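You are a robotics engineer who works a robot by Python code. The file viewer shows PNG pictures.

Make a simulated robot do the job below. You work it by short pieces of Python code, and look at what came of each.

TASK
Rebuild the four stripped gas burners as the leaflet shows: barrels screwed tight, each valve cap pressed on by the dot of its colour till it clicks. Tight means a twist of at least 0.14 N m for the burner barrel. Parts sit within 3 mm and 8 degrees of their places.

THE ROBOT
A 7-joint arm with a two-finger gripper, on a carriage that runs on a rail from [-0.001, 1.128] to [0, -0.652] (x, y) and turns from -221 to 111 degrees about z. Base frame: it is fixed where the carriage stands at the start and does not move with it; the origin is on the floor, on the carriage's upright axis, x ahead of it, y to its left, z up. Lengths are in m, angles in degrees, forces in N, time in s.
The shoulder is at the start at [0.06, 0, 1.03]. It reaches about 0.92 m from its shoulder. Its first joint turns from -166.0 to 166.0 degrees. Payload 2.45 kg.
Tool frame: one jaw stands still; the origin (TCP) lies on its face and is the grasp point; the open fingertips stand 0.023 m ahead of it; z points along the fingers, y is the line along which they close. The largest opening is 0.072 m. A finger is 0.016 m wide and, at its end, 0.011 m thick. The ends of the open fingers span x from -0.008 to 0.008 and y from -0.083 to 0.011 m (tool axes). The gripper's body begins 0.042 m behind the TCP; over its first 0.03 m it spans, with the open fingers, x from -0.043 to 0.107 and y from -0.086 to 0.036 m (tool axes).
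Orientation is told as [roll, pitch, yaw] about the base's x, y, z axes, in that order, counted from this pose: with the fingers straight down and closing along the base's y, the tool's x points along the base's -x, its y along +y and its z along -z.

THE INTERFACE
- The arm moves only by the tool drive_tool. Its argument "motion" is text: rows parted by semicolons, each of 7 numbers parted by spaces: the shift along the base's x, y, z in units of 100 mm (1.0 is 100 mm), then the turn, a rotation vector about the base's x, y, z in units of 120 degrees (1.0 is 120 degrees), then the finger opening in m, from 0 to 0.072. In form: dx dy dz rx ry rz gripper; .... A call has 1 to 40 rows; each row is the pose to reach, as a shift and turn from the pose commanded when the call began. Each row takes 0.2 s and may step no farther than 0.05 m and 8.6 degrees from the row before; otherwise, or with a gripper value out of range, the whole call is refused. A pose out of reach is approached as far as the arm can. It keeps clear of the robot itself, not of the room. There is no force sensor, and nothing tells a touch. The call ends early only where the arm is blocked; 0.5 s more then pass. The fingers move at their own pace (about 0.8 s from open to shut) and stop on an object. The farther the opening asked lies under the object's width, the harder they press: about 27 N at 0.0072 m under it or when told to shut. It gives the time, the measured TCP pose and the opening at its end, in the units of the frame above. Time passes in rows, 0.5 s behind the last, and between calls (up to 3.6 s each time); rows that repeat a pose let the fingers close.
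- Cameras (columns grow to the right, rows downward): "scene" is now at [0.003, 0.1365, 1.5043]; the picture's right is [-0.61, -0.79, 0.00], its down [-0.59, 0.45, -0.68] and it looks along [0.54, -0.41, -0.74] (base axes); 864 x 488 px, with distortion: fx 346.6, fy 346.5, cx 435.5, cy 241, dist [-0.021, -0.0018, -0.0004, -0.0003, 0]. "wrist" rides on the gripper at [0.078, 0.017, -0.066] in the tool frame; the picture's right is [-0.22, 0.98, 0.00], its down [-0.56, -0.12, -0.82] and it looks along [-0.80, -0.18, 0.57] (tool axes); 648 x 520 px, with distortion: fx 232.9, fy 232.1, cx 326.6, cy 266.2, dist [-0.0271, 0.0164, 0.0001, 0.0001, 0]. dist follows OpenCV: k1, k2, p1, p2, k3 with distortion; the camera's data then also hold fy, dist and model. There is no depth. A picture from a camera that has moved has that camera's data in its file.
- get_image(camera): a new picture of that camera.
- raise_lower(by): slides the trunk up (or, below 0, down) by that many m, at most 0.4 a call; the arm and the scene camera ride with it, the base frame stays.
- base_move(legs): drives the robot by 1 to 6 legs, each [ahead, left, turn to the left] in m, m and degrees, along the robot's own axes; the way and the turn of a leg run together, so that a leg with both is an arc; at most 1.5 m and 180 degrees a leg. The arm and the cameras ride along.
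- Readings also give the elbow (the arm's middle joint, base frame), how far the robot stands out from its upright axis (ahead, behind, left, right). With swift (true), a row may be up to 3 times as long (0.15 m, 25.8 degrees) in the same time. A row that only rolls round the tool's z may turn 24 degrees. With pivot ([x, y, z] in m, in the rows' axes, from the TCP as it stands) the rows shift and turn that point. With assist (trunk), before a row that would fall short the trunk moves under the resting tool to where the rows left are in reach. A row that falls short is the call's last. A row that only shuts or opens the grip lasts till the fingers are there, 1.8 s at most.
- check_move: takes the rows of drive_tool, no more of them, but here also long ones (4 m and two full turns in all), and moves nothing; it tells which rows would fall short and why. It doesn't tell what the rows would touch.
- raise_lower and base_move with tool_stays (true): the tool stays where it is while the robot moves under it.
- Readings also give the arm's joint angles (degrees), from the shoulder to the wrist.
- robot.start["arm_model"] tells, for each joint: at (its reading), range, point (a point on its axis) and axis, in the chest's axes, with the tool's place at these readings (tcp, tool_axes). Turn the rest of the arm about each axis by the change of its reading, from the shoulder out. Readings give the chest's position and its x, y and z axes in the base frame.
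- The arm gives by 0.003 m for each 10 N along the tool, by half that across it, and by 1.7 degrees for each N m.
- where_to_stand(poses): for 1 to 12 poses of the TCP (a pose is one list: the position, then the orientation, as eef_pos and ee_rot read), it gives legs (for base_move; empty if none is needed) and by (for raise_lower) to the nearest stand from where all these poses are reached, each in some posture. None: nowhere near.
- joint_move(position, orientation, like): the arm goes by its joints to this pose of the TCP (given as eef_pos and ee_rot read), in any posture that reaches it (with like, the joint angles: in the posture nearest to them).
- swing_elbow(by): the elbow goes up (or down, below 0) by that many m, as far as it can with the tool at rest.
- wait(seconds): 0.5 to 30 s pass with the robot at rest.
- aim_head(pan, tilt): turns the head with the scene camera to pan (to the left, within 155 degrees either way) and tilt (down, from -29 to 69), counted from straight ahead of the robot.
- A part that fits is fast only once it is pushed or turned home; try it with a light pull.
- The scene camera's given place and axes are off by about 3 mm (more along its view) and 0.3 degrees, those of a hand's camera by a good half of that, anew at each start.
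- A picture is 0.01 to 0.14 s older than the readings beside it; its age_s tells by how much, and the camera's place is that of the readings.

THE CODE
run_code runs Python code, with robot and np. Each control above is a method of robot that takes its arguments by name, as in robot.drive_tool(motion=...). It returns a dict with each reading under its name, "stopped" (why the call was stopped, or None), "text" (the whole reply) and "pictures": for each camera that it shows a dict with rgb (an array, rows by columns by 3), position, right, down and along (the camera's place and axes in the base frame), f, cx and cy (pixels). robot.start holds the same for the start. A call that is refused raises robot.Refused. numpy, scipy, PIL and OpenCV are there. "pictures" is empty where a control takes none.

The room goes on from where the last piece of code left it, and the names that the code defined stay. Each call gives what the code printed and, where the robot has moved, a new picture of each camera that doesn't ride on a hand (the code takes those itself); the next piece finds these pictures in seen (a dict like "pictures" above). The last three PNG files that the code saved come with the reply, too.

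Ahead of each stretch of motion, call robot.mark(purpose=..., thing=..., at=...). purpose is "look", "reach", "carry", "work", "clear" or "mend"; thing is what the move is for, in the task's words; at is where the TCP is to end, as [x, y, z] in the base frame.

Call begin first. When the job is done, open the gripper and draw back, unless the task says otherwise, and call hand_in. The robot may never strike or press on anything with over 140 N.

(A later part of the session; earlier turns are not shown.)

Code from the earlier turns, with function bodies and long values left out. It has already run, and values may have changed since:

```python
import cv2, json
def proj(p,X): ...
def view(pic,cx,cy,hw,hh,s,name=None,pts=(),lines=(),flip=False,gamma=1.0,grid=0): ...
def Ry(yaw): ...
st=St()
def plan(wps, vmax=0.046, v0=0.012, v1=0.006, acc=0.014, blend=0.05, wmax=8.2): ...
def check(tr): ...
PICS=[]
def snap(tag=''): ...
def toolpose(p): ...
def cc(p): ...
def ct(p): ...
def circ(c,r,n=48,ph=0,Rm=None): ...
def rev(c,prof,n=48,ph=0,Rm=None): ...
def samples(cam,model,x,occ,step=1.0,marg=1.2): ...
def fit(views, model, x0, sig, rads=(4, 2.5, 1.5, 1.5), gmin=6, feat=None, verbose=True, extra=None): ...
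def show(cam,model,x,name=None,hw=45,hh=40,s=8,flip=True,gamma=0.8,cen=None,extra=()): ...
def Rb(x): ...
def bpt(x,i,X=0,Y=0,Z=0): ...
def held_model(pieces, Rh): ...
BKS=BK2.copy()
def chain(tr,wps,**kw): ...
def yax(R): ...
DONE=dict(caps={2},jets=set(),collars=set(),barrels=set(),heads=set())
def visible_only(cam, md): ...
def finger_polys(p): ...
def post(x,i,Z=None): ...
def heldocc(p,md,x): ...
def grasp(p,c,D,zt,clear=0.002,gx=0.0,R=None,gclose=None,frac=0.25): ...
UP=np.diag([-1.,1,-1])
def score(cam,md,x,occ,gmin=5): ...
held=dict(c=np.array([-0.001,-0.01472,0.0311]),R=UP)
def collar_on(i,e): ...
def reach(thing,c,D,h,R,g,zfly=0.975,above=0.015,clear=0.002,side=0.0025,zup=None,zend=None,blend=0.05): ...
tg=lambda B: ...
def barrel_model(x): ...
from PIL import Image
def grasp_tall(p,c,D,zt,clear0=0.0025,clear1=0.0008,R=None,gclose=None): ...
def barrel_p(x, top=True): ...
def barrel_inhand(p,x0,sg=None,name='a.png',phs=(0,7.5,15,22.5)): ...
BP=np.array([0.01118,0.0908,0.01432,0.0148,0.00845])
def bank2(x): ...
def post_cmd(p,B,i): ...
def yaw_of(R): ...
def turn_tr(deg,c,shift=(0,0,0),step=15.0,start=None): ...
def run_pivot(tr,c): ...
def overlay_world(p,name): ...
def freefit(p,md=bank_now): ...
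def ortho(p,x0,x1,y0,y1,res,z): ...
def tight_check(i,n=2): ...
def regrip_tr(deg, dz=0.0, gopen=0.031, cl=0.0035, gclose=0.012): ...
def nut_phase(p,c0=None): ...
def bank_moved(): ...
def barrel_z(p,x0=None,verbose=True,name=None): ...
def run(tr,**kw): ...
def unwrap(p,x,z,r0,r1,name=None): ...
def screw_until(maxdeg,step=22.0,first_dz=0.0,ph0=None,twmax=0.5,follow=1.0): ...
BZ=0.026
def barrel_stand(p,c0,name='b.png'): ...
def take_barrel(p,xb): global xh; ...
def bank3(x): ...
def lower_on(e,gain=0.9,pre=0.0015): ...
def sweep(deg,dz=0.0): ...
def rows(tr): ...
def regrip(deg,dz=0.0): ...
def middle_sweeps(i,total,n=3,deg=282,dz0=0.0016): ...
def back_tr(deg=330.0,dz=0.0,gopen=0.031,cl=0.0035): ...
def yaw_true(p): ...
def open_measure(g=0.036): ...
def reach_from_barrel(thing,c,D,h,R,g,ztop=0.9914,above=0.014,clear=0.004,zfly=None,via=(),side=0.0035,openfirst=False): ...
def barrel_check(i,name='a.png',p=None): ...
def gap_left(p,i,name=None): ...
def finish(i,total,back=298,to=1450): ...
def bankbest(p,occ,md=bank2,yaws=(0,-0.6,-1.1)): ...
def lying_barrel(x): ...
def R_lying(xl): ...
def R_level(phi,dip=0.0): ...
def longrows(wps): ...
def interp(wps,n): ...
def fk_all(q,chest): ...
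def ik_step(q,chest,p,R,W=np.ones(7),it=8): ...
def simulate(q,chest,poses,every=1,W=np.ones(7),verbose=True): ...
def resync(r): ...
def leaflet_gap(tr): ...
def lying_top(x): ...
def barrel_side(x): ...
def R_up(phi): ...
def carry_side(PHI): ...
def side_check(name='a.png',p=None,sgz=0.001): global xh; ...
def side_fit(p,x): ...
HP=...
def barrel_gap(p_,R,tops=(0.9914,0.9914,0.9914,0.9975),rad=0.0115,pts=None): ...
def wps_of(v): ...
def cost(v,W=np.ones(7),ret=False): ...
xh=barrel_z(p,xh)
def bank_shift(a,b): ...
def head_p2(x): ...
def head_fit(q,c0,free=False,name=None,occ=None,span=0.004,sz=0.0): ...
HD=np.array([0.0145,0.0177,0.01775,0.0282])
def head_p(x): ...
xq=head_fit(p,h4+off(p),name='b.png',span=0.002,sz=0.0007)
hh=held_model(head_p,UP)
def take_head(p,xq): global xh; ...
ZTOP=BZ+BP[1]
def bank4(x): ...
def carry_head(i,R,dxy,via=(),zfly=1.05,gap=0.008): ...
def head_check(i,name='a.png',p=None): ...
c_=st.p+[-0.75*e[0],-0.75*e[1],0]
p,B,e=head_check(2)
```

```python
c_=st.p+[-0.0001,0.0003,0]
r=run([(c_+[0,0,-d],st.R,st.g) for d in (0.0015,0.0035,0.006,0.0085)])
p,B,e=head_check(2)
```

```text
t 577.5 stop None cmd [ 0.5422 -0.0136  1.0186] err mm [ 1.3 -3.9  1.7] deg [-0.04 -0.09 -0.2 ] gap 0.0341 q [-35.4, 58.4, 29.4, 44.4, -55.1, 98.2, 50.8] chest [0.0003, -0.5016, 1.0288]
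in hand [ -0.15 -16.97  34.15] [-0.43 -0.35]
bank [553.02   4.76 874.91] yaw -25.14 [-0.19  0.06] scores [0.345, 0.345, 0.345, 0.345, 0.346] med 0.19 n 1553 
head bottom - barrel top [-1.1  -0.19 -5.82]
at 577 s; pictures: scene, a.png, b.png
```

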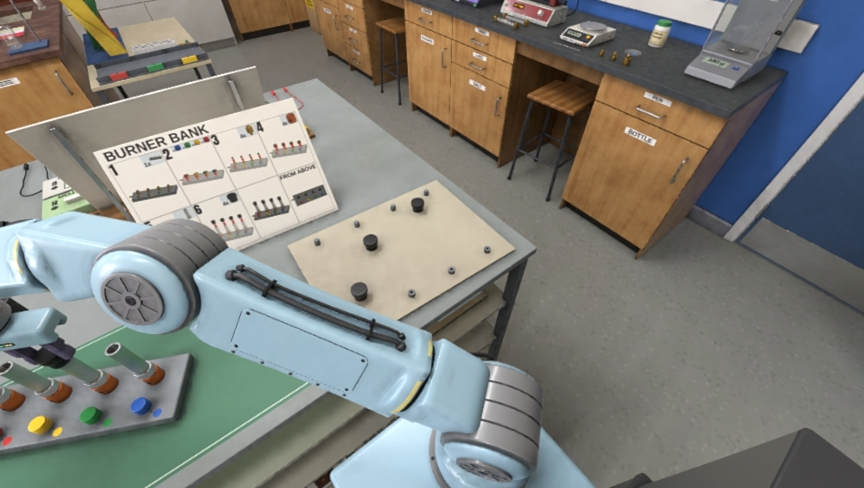

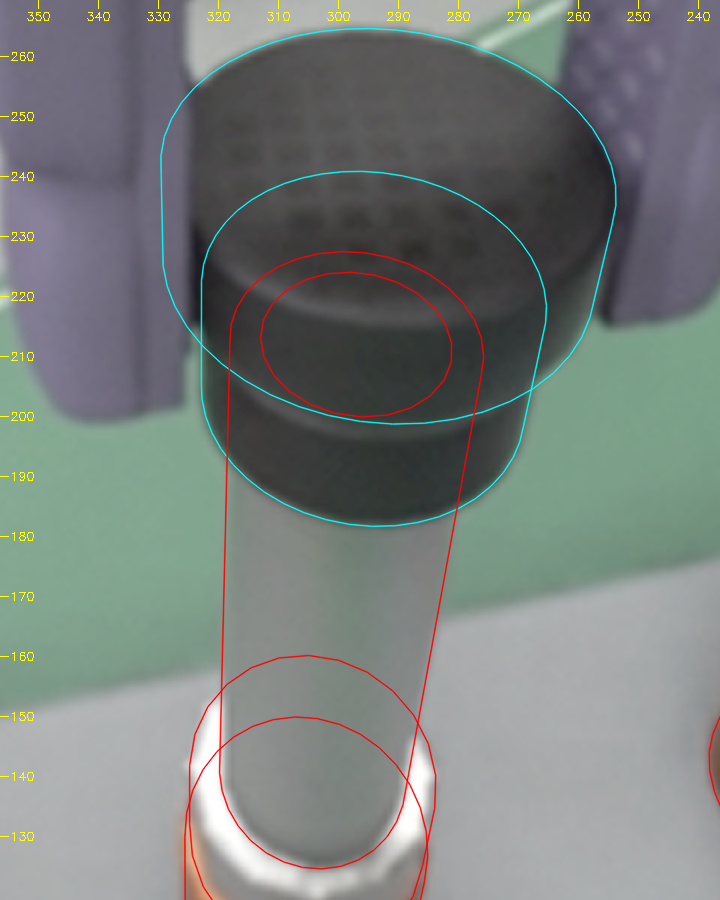

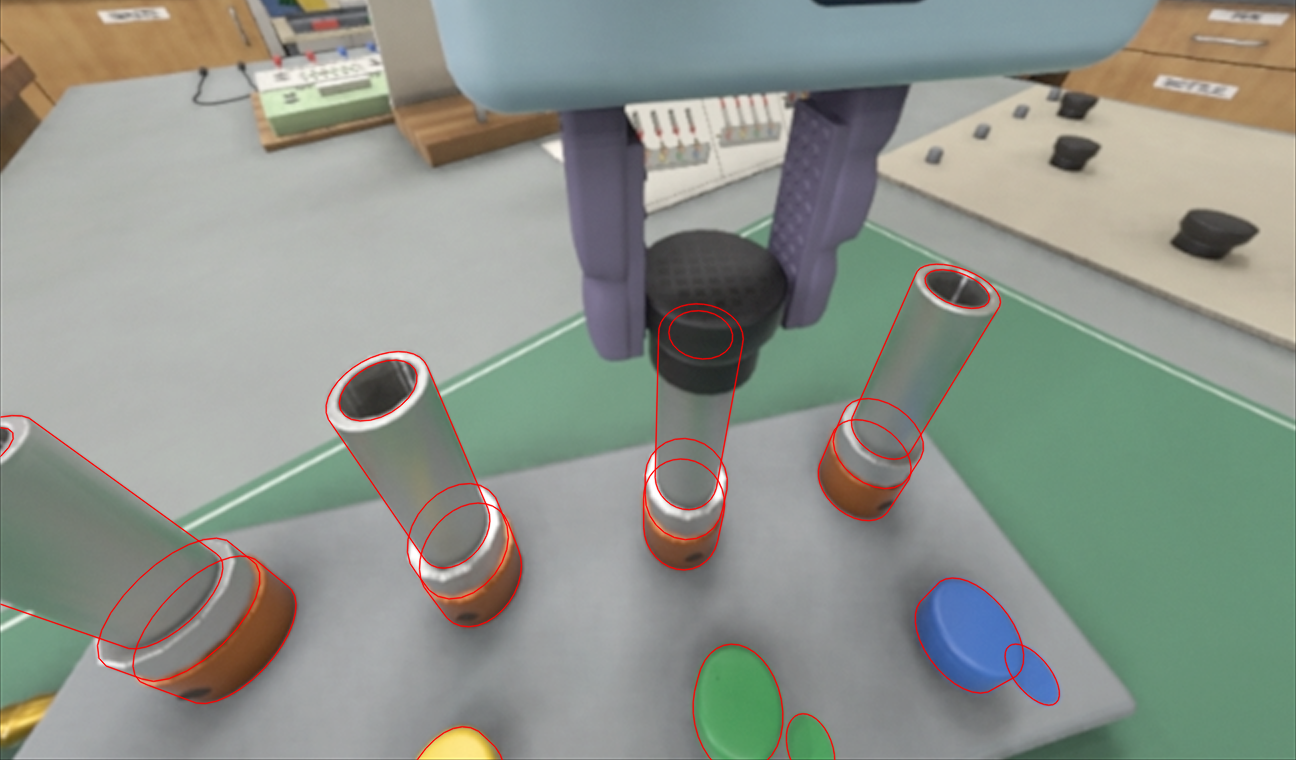

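```python
import inspect
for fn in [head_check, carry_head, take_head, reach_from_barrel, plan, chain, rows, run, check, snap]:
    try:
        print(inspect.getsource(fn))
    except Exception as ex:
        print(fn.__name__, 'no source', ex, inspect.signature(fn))
print(st.p, st.g, yaw_of(st.R))
p,B,e=head_check(2)
print(e)
```

```text
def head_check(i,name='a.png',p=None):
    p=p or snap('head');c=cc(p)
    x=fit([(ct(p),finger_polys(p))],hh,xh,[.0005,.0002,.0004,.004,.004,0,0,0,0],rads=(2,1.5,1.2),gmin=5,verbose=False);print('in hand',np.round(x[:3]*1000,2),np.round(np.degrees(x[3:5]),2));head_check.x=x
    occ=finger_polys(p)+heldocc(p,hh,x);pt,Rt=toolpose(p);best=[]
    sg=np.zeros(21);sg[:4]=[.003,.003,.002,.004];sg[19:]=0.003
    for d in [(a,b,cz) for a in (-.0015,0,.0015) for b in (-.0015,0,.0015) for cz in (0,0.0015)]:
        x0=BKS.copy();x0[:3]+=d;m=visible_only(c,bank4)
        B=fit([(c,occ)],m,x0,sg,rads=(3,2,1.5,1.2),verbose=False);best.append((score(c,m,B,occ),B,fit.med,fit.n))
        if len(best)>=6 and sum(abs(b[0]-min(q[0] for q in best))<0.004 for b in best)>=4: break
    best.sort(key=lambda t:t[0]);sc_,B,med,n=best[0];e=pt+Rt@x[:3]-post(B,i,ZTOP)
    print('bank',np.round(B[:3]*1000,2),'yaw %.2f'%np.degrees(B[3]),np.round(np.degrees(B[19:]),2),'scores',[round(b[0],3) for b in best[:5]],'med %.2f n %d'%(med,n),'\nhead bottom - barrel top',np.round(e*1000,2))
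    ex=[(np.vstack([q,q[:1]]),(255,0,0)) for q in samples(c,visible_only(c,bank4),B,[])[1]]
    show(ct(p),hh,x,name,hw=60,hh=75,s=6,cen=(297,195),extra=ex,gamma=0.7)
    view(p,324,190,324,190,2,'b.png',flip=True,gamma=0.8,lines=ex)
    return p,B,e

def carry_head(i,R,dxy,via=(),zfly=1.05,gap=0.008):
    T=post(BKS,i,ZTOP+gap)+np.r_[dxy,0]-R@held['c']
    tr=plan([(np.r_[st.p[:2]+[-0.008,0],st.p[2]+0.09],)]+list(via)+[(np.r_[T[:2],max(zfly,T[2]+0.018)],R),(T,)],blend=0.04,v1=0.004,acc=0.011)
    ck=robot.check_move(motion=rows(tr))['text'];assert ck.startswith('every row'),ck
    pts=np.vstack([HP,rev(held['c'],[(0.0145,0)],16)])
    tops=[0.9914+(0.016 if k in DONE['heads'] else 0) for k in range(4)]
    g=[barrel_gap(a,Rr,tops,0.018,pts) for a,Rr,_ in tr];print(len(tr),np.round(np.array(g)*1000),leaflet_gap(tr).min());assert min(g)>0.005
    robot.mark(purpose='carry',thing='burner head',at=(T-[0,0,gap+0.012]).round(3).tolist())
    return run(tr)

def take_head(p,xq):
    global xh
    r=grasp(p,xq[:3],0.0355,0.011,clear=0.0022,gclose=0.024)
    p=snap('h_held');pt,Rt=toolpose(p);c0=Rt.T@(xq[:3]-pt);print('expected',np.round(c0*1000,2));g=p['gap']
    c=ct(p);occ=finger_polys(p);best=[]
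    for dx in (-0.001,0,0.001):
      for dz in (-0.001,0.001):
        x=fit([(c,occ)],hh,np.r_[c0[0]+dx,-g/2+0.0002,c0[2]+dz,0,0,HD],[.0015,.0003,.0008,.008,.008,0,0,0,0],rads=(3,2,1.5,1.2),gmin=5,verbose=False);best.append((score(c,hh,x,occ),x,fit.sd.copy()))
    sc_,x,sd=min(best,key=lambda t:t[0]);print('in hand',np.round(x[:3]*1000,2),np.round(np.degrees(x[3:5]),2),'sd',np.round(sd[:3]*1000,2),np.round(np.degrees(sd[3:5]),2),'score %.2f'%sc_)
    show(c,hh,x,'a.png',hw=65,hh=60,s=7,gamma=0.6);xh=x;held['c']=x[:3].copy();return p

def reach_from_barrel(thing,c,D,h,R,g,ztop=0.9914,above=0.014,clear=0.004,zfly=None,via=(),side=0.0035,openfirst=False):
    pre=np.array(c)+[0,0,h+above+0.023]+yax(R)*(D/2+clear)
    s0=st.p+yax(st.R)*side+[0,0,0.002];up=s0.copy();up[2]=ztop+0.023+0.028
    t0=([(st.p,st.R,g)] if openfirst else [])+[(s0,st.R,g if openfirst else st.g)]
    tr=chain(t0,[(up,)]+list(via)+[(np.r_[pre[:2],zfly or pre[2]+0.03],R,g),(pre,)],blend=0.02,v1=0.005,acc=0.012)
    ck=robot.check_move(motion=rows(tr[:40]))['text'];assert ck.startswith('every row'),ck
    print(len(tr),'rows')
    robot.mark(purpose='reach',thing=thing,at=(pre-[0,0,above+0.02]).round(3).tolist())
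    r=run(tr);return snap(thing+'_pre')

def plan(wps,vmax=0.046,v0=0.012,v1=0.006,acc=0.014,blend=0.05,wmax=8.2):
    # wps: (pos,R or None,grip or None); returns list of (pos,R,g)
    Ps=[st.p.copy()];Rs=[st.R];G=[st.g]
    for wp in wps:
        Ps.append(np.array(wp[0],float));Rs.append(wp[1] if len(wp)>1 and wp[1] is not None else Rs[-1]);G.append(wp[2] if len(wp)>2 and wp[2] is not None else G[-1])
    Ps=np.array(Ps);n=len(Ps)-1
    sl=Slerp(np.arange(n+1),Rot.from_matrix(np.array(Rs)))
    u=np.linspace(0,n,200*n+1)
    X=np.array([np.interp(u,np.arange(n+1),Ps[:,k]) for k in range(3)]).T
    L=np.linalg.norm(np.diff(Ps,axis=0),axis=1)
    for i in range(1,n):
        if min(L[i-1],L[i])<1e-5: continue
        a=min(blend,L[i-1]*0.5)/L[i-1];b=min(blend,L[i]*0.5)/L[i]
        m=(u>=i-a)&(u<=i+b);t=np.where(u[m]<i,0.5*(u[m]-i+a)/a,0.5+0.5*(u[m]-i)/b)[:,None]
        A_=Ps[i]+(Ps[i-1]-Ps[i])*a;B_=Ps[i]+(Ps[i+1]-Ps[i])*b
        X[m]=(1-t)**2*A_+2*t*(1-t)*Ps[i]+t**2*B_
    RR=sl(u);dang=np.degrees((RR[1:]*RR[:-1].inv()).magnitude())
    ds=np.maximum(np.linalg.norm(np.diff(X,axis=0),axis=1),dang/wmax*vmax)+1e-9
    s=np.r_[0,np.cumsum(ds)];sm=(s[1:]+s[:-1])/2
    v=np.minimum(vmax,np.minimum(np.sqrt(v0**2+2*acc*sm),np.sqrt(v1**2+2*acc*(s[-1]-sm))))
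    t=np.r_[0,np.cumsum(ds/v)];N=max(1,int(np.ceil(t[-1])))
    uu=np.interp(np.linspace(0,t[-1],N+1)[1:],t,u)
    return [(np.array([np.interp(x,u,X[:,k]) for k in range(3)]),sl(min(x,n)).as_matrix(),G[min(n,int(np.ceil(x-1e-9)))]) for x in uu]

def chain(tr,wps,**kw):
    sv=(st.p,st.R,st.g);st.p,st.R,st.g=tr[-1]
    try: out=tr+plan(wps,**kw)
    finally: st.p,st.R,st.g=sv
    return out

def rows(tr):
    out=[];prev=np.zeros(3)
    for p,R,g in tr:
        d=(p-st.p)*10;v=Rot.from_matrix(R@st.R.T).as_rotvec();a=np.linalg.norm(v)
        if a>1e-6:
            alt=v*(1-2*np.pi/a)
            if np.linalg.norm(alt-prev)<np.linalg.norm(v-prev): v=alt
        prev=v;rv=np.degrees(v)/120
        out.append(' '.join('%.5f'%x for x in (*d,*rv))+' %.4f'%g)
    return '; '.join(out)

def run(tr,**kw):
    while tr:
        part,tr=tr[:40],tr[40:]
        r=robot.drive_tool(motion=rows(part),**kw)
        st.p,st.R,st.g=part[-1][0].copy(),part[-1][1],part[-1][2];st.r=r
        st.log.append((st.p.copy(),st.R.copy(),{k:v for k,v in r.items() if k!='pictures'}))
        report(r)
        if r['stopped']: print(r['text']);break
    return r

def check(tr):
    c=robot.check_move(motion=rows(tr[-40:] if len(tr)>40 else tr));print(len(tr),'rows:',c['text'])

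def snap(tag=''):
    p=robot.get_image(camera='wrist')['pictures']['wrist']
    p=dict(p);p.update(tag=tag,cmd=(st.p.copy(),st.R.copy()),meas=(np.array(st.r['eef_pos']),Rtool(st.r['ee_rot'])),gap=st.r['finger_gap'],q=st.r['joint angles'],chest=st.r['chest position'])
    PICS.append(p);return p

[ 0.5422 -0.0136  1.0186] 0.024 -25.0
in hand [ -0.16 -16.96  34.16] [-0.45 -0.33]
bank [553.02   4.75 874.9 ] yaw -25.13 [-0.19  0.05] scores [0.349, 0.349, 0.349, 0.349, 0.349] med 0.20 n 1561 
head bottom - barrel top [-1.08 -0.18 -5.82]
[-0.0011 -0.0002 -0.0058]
at 577 s; pictures: a.png, b.png
```

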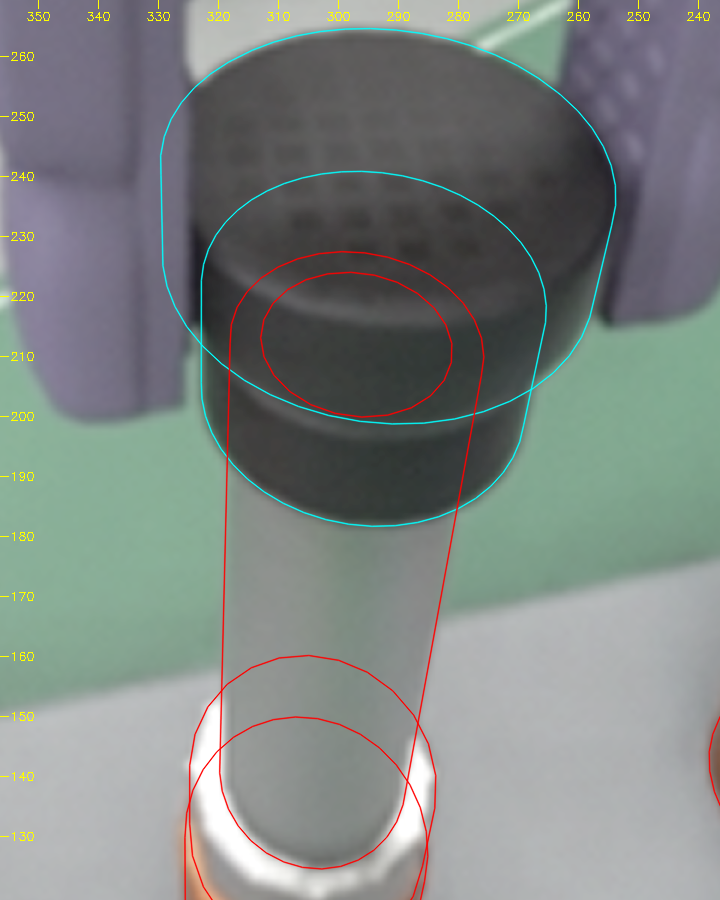

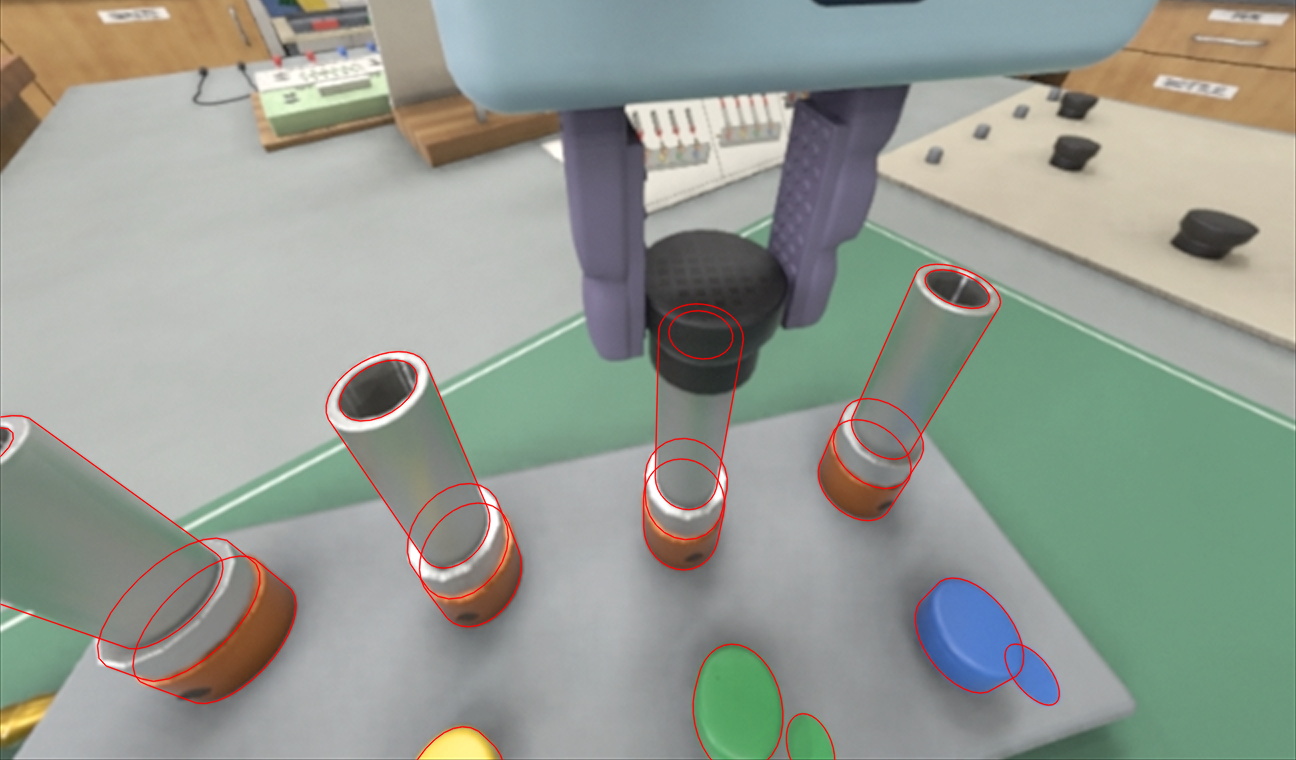

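```python
robot.mark(purpose='work',thing='burner head',at=[0.543,-0.014,1.010])
z0=st.r['eef_pos'][2]
tr=plan([(st.p+[0.0005,0.0001,-0.006],)],v0=0.003,v1=0.002,vmax=0.003)
r=run(tr);print(len(tr),r['eef_pos'],z0-r['eef_pos'][2])
p,B,e=head_check(2)
```

```text
t 578.4 stop None cmd [ 0.5427 -0.0135  1.0126] err mm [ 0.1 -2.   1.5] deg [-0.04 -0.09 -0.2 ] gap 0.0341 q [-35.2, 58.6, 29.5, 45.0, -54.8, 97.1, 51.4] chest [0.0001, -0.5017, 1.0288]
3 [0.5428, -0.0155, 1.0141] 0.006199999999999983
in hand [ -0.16 -16.97  34.17] [-0.41 -0.29]
bank [553.26   4.05 875.08] yaw -25.25 [-0.25 -0.  ] scores [0.344, 0.344, 0.345, 0.345, 0.345] med 0.20 n 1587 
head bottom - barrel top [ -1.02   0.09 -11.87]
at 578 s; pictures: scene, a.png, b.png
```

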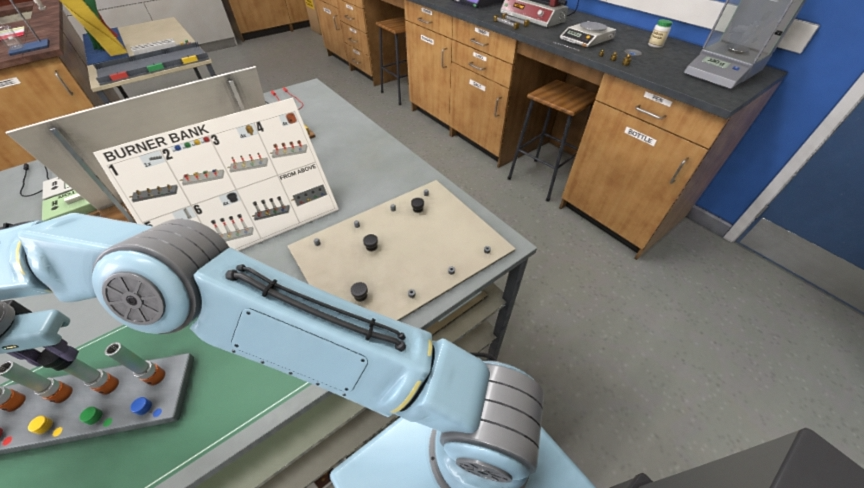

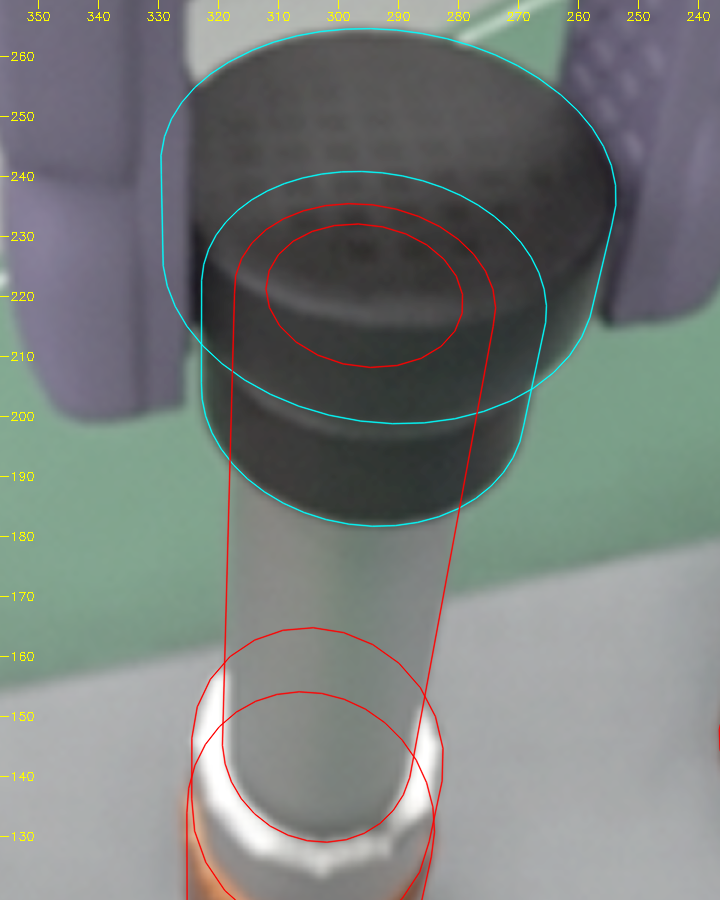

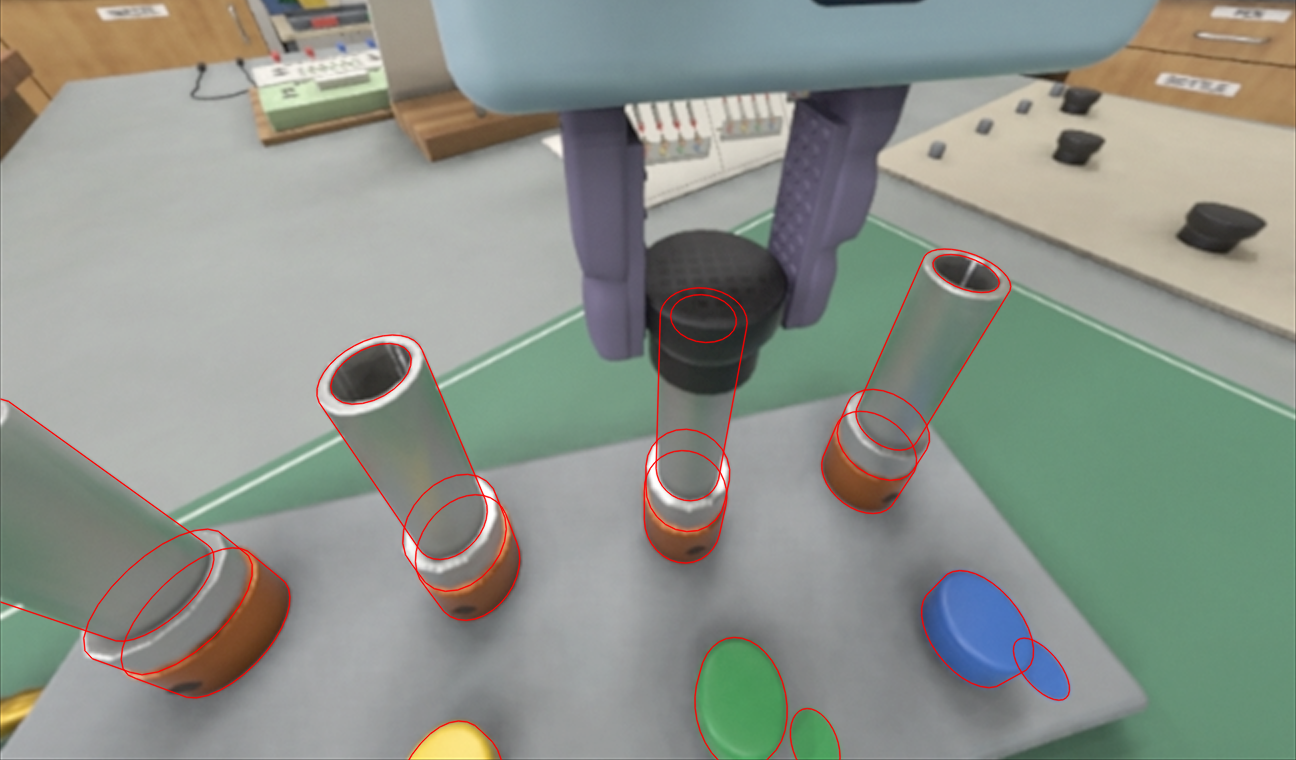

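```python
z0=st.r['eef_pos'][2]
tr=plan([(st.p+[0.0005,0.0,-0.006],)],v0=0.003,v1=0.002,vmax=0.003)
r=run(tr);print(len(tr),r['eef_pos'],z0-r['eef_pos'][2])
p,B,e=head_check(2)
```

```text
t 579.2 stop None cmd [ 0.5432 -0.0135  1.0066] err mm [-0.5 -2.1  7.4] deg [-0.08 -0.18 -0.1 ] gap 0.0341 q [-35.3, 58.7, 29.4, 45.0, -54.8, 97.0, 51.5] chest [-0.0003, -0.5019, 1.029]
3 [0.5427, -0.0156, 1.014] 9.999999999998899e-05
in hand [ -0.16 -16.97  34.16] [-0.44 -0.34]
bank [553.9    5.5  875.29] yaw -25.16 [-0.23 -0.07] scores [0.344, 0.344, 0.344, 0.344, 0.344] med 0.20 n 1592 
head bottom - barrel top [ -0.96  -0.02 -11.96]
at 579 s; pictures: scene, a.png, b.png
```

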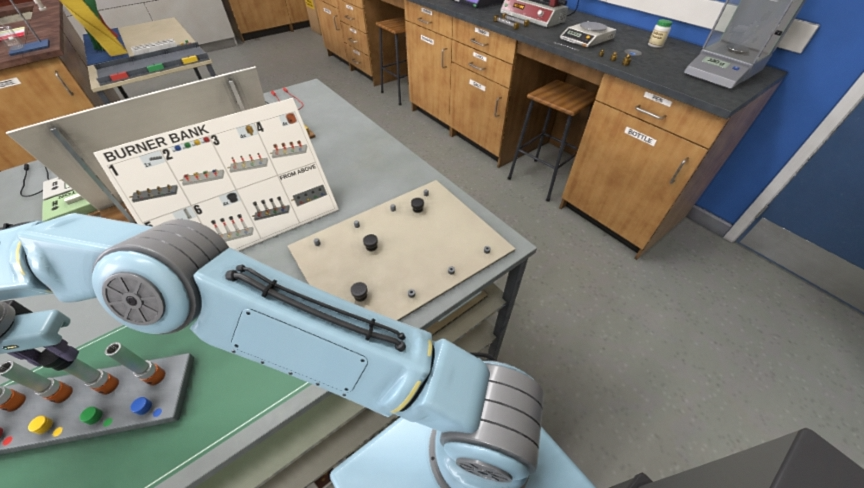

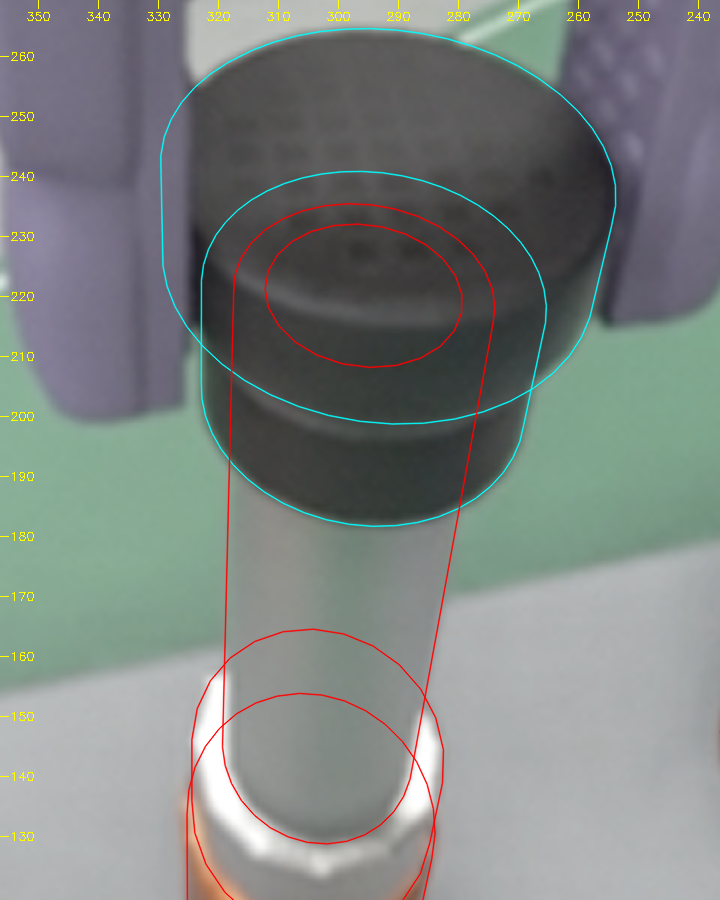

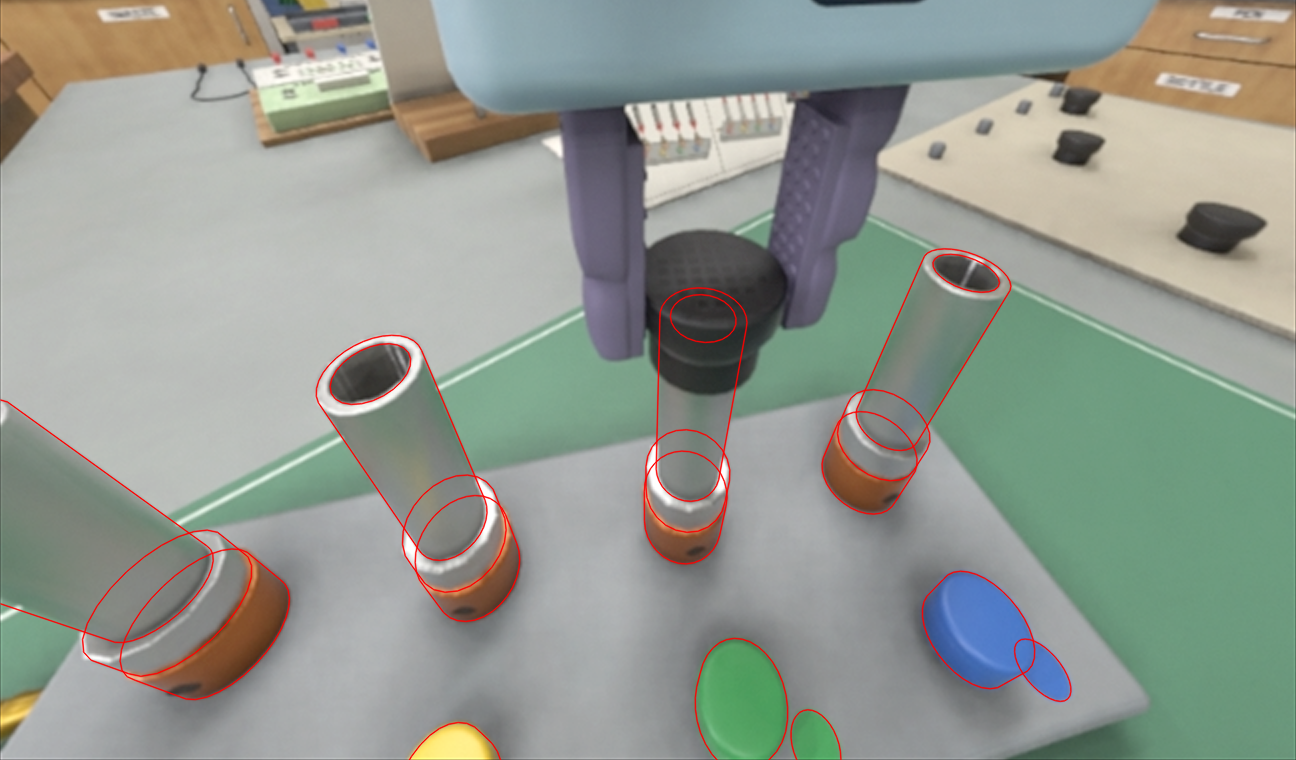

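```python
o=np.array([0.7367,-0.585,0.8556]);a_=np.array([0.084,0.996,0]);b_=np.array([0.075,-0.006,0.116]);b_-=a_*(a_@b_);b_/=np.linalg.norm(b_)
res=[]
for i,q in enumerate(PICS):
    c=cc(q);X=o+a_*0.15+b_*0.06
    P=np.array([X,X+a_*0.01,X+b_*0.01])
    al=np.array(c['along']);
    if (X-np.array(c['position']))@al<0.03: continue
    u=proj(c,P)
    if not(20<u[0,0]<628 and 20<u[0,1]<500): continue
    res.append((np.linalg.norm(u[2]-u[0]),np.linalg.norm(u[1]-u[0]),i,q['tag'],u[0].round()))
for r_ in sorted(res,key=lambda t:-t[0])[:25]: print(r_)
```

```text
(np.float64(18.29407527989298), np.float64(10.392987595064646), 76, 'collar_pre', array([627., 334.]))
(np.float64(11.821715419083745), np.float64(12.870471189860302), 17, 'yellow_held', array([549., 374.]))
(np.float64(11.084707424835804), np.float64(9.827899538728541), 105, 'b1_held', array([125., 329.]))
(np.float64(10.633915744081065), np.float64(11.436431674258957), 16, 'yellow_pre', array([527., 347.]))
(np.float64(10.13260777207938), np.float64(13.24335647835763), 84, 'collar_held', array([599., 368.]))
(np.float64(10.02753826238155), np.float64(8.352250167469641), 189, 'b_held', array([424., 322.]))
(np.float64(9.220030210434654), np.float64(11.852996913323906), 82, 'collar_pre', array([583., 342.]))
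(np.float64(9.220030210434654), np.float64(11.852996913323906), 83, 'collar_pre2', array([583., 342.]))
(np.float64(9.14949957812363), np.float64(8.595597732661743), 104, 'burner barrel_pre', array([146., 281.]))
(np.float64(8.733398845657696), np.float64(7.618322229173846), 188, 'burner barrel_pre', array([410., 273.]))
(np.float64(8.482757909981704), np.float64(10.614745777219197), 24, 'blue_held', array([579., 391.]))
(np.float64(8.482471365311667), np.float64(2.679974326932107), 183, 'screw', array([565., 334.]))
(np.float64(7.771917723683923), np.float64(9.650537486845908), 22, 'blue valve cap_pre', array([565., 366.]))
(np.float64(7.771917723683923), np.float64(9.650537486845908), 23, 'blue_pre2', array([565., 366.]))
(np.float64(7.22749244089869), np.float64(1.838568725445775), 115, 'barrel', array([546., 345.]))
(np.float64(7.133872493772939), np.float64(9.077045676960463), 64, 'j3_held', array([626., 387.]))
(np.float64(6.881633246066042), np.float64(8.868743718992079), 62, 'jet_pre', array([624., 369.]))
(np.float64(6.881633246066042), np.float64(8.868743718992079), 63, 'j3_pre2', array([624., 369.]))
(np.float64(6.712946738655602), np.float64(6.6347025708797025), 54, 'j1_pre', array([426., 373.]))
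(np.float64(6.678922373386558), np.float64(6.565867931884052), 55, 'j1_held', array([405., 392.]))
(np.float64(6.517246316343121), np.float64(1.7386617542818057), 131, 'screw', array([521., 349.]))
(np.float64(6.4229049722283635), np.float64(1.7239637359857367), 146, 'screw', array([518., 350.]))
(np.float64(6.413514954908808), np.float64(7.143813114040726), 39, 'j2_released', array([131., 395.]))
(np.float64(6.395546467256904), np.float64(1.7264981103535884), 161, 'screw', array([517., 350.]))
(np.float64(6.0494922486989156), np.float64(5.398840694054727), 3, 'green_pre4', array([514., 378.]))
at 579 s; pictures: none, as the robot has not moved
```

```python
def leafrect(q,u0=0,u1=0.42,v0=0,v1=0.29,s=3000):
    c=cc(q);U,V=np.meshgrid(np.arange(u1,u0,-1/s),np.arange(v1,v0,-1/s))
    X=o+U.reshape(-1,1)*a_+V.reshape(-1,1)*b_
    uv=proj(c,X).reshape(U.shape+(2,)).astype(np.float32)
    return cv2.remap(np.ascontiguousarray(q['rgb']),uv[...,0],uv[...,1],cv2.INTER_CUBIC)
ims=[leafrect(PICS[i],0.0,0.42,0,0.15,3000) for i in (17,105,84,189)]
Image.fromarray(np.vstack(ims[:2])).save('a.png');Image.fromarray(np.vstack(ims[2:])).save('b.png')
```

```text
at 579 s; pictures: a.png, b.png
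```

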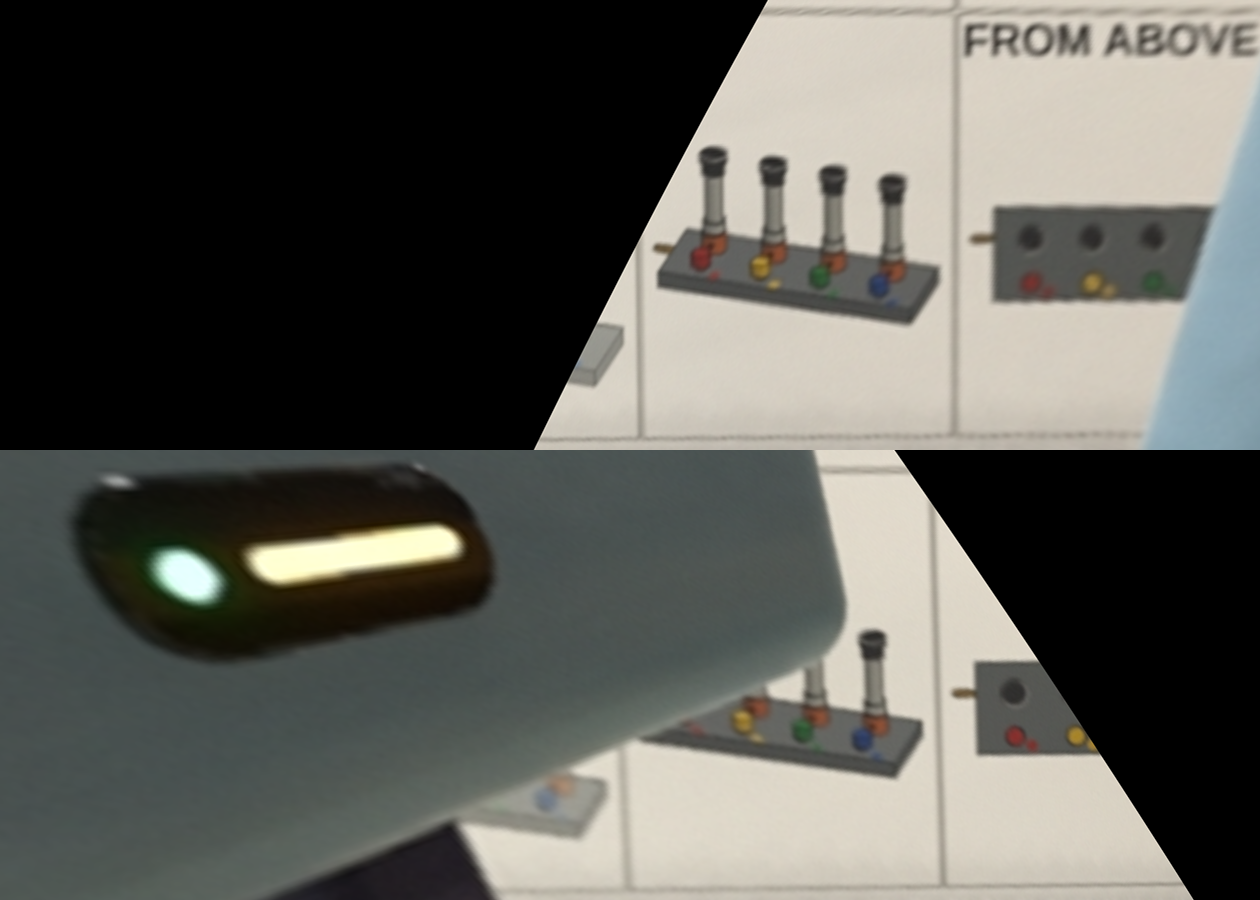

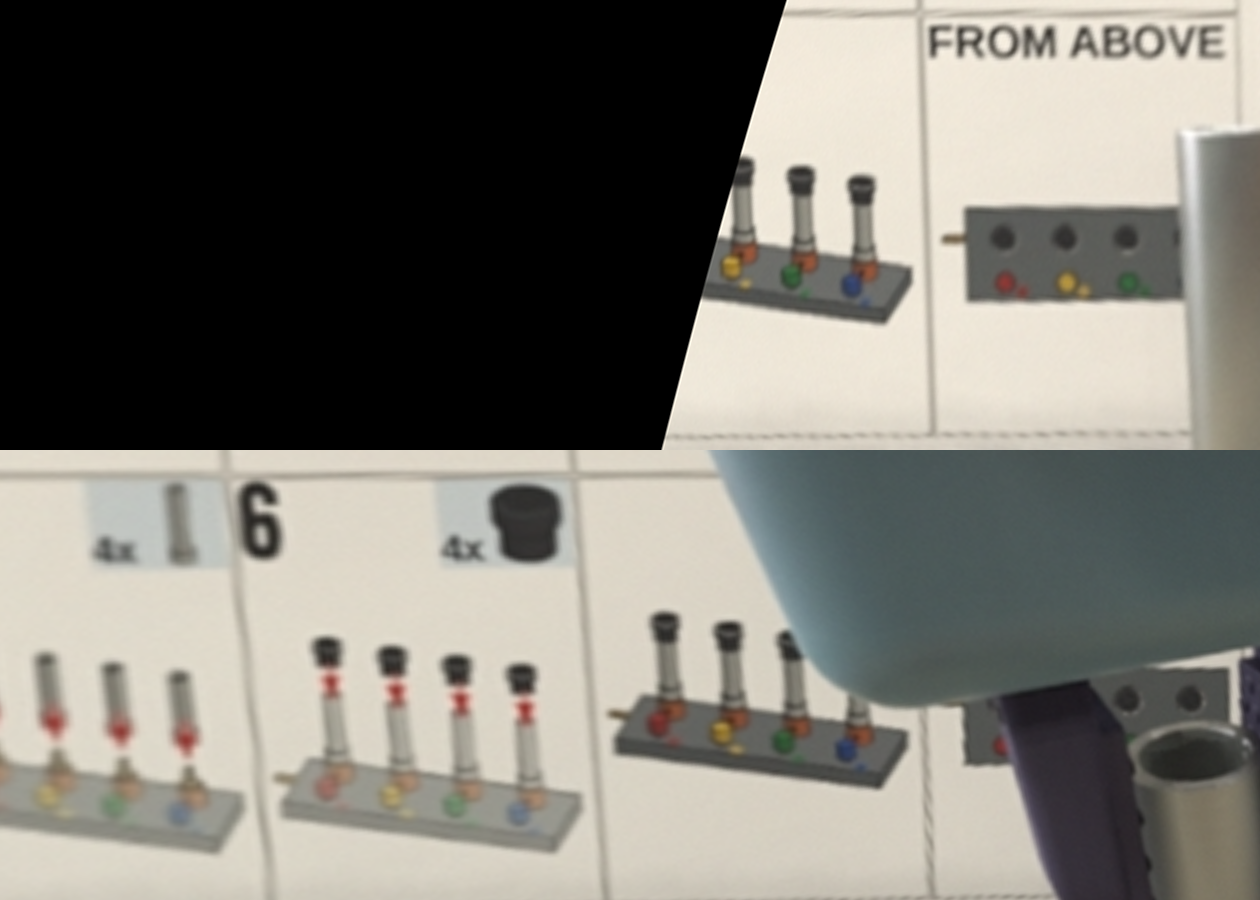

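```python
z0=st.r['eef_pos'][2]
tr=plan([(st.p+[0.0,0.0,0.0085],)],v0=0.004,v1=0.002,vmax=0.004)
r=run(tr);print(len(tr),r['eef_pos'],r['eef_pos'][2]-z0)
p,B,e=head_check(2)
```

```text
t 580.1 stop None cmd [ 0.5432 -0.0135  1.0151] err mm [ 2.1 -3.6 -0.8] deg [-0.09  0.04 -0.2 ] gap 0.0341 q [-35.2, 58.6, 29.3, 44.8, -54.7, 97.4, 51.1] chest [0.0002, -0.5016, 1.0286]
3 [0.5453, -0.0171, 1.0143] 0.00029999999999996696
in hand [ -0.16 -16.98  34.15] [-0.44 -0.36]
bank [553.96   3.14 874.52] yaw -25.23 [-0.37  0.08] scores [0.336, 0.336, 0.337, 0.337, 0.594] med 0.19 n 1570 
head bottom - barrel top [ -0.15  -0.86 -11.65]
at 580 s; pictures: scene, a.png, b.png
```

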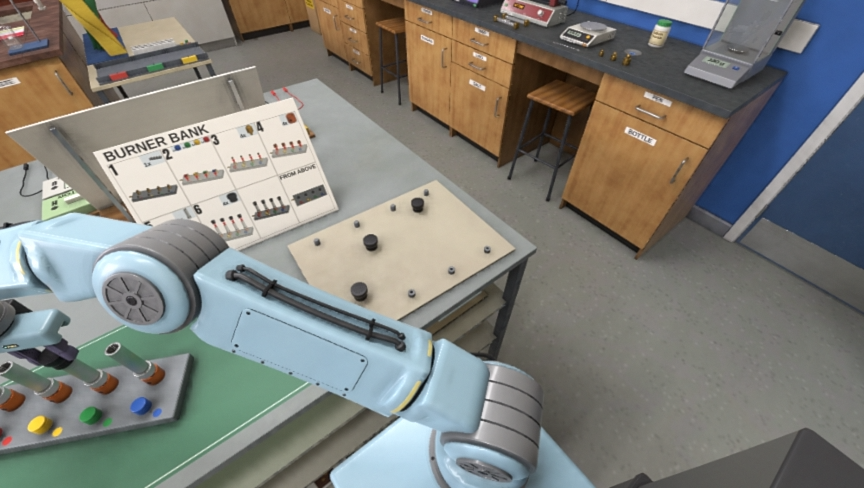

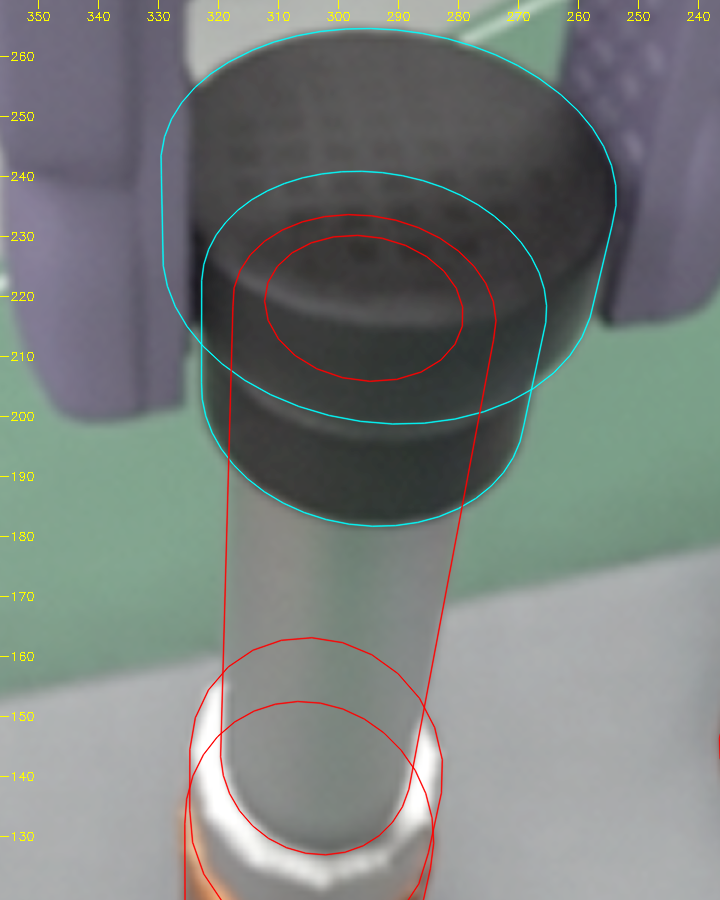

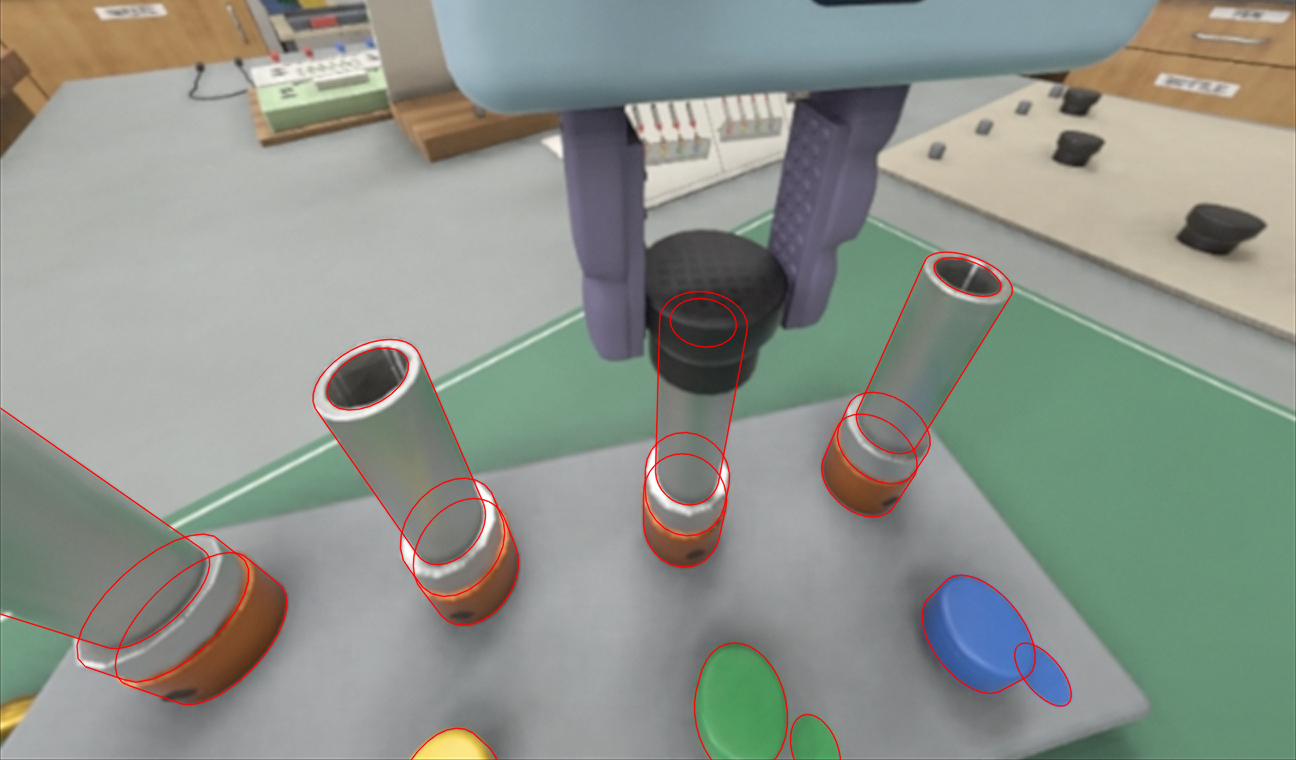

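```python
print(PICS[215]['cmd'][0],yaw_of(PICS[215]['cmd'][1]),PICS[215]['q'])
R=Ry(-25);c=np.array([0.5917,-0.762,0.859])
pre=c+[0,0,0.0282+0.014+0.023]+yax(R)*(0.0355/2+0.004)
s0=st.p+yax(st.R)*0.0035+[0,0,0.002];up=s0.copy();up[2]=1.008+0.051
tr=chain([(st.p,st.R,0.047),(s0,st.R,0.047)],[(up,),((0.556,-0.22,1.059),),(np.r_[pre[:2],0.965],R,0.047),(pre,)],blend=0.02,v1=0.005,acc=0.012)
check(tr);print(leaflet_gap(tr).min());print(np.round([t[0] for t in tr],3))
view(seen['scene'],420,250,110,80,5,'a.png',pts=[proj(seen['scene'],[x,y,0.859+0.028]) for x,y in [(0.5917,-0.762),(0.5494,-0.5905),(0.4406,-0.4941)]]);
```

```text
[ 0.7377 -0.6943  0.9158] -19.999999999999996 [25.1, 67.8, 28.9, 42.5, -53.7, 88.4, -11.0]
23 rows: every row is in reach
174.0
[[ 0.543 -0.014  1.015]
 [ 0.545 -0.01   1.017]
 [ 0.545 -0.01   1.034]
 [ 0.545 -0.021  1.058]
 [ 0.547 -0.061  1.059]
 [ 0.55  -0.105  1.059]
 [ 0.552 -0.149  1.059]
 [ 0.555 -0.193  1.059]
 [ 0.557 -0.237  1.056]
 [ 0.561 -0.281  1.048]
 [ 0.565 -0.324  1.04 ]
 [ 0.569 -0.367  1.032]
 [ 0.572 -0.411  1.025]
 [ 0.576 -0.454  1.017]
 [ 0.58  -0.498  1.009]
 [ 0.584 -0.541  1.001]
 [ 0.587 -0.585  0.993]
 [ 0.591 -0.628  0.986]
 [ 0.595 -0.671  0.978]
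 [ 0.598 -0.713  0.97 ]
 [ 0.601 -0.74   0.956]
 [ 0.601 -0.742  0.935]
 [ 0.601 -0.742  0.924]]
at 580 s; pictures: scene, a.png
```

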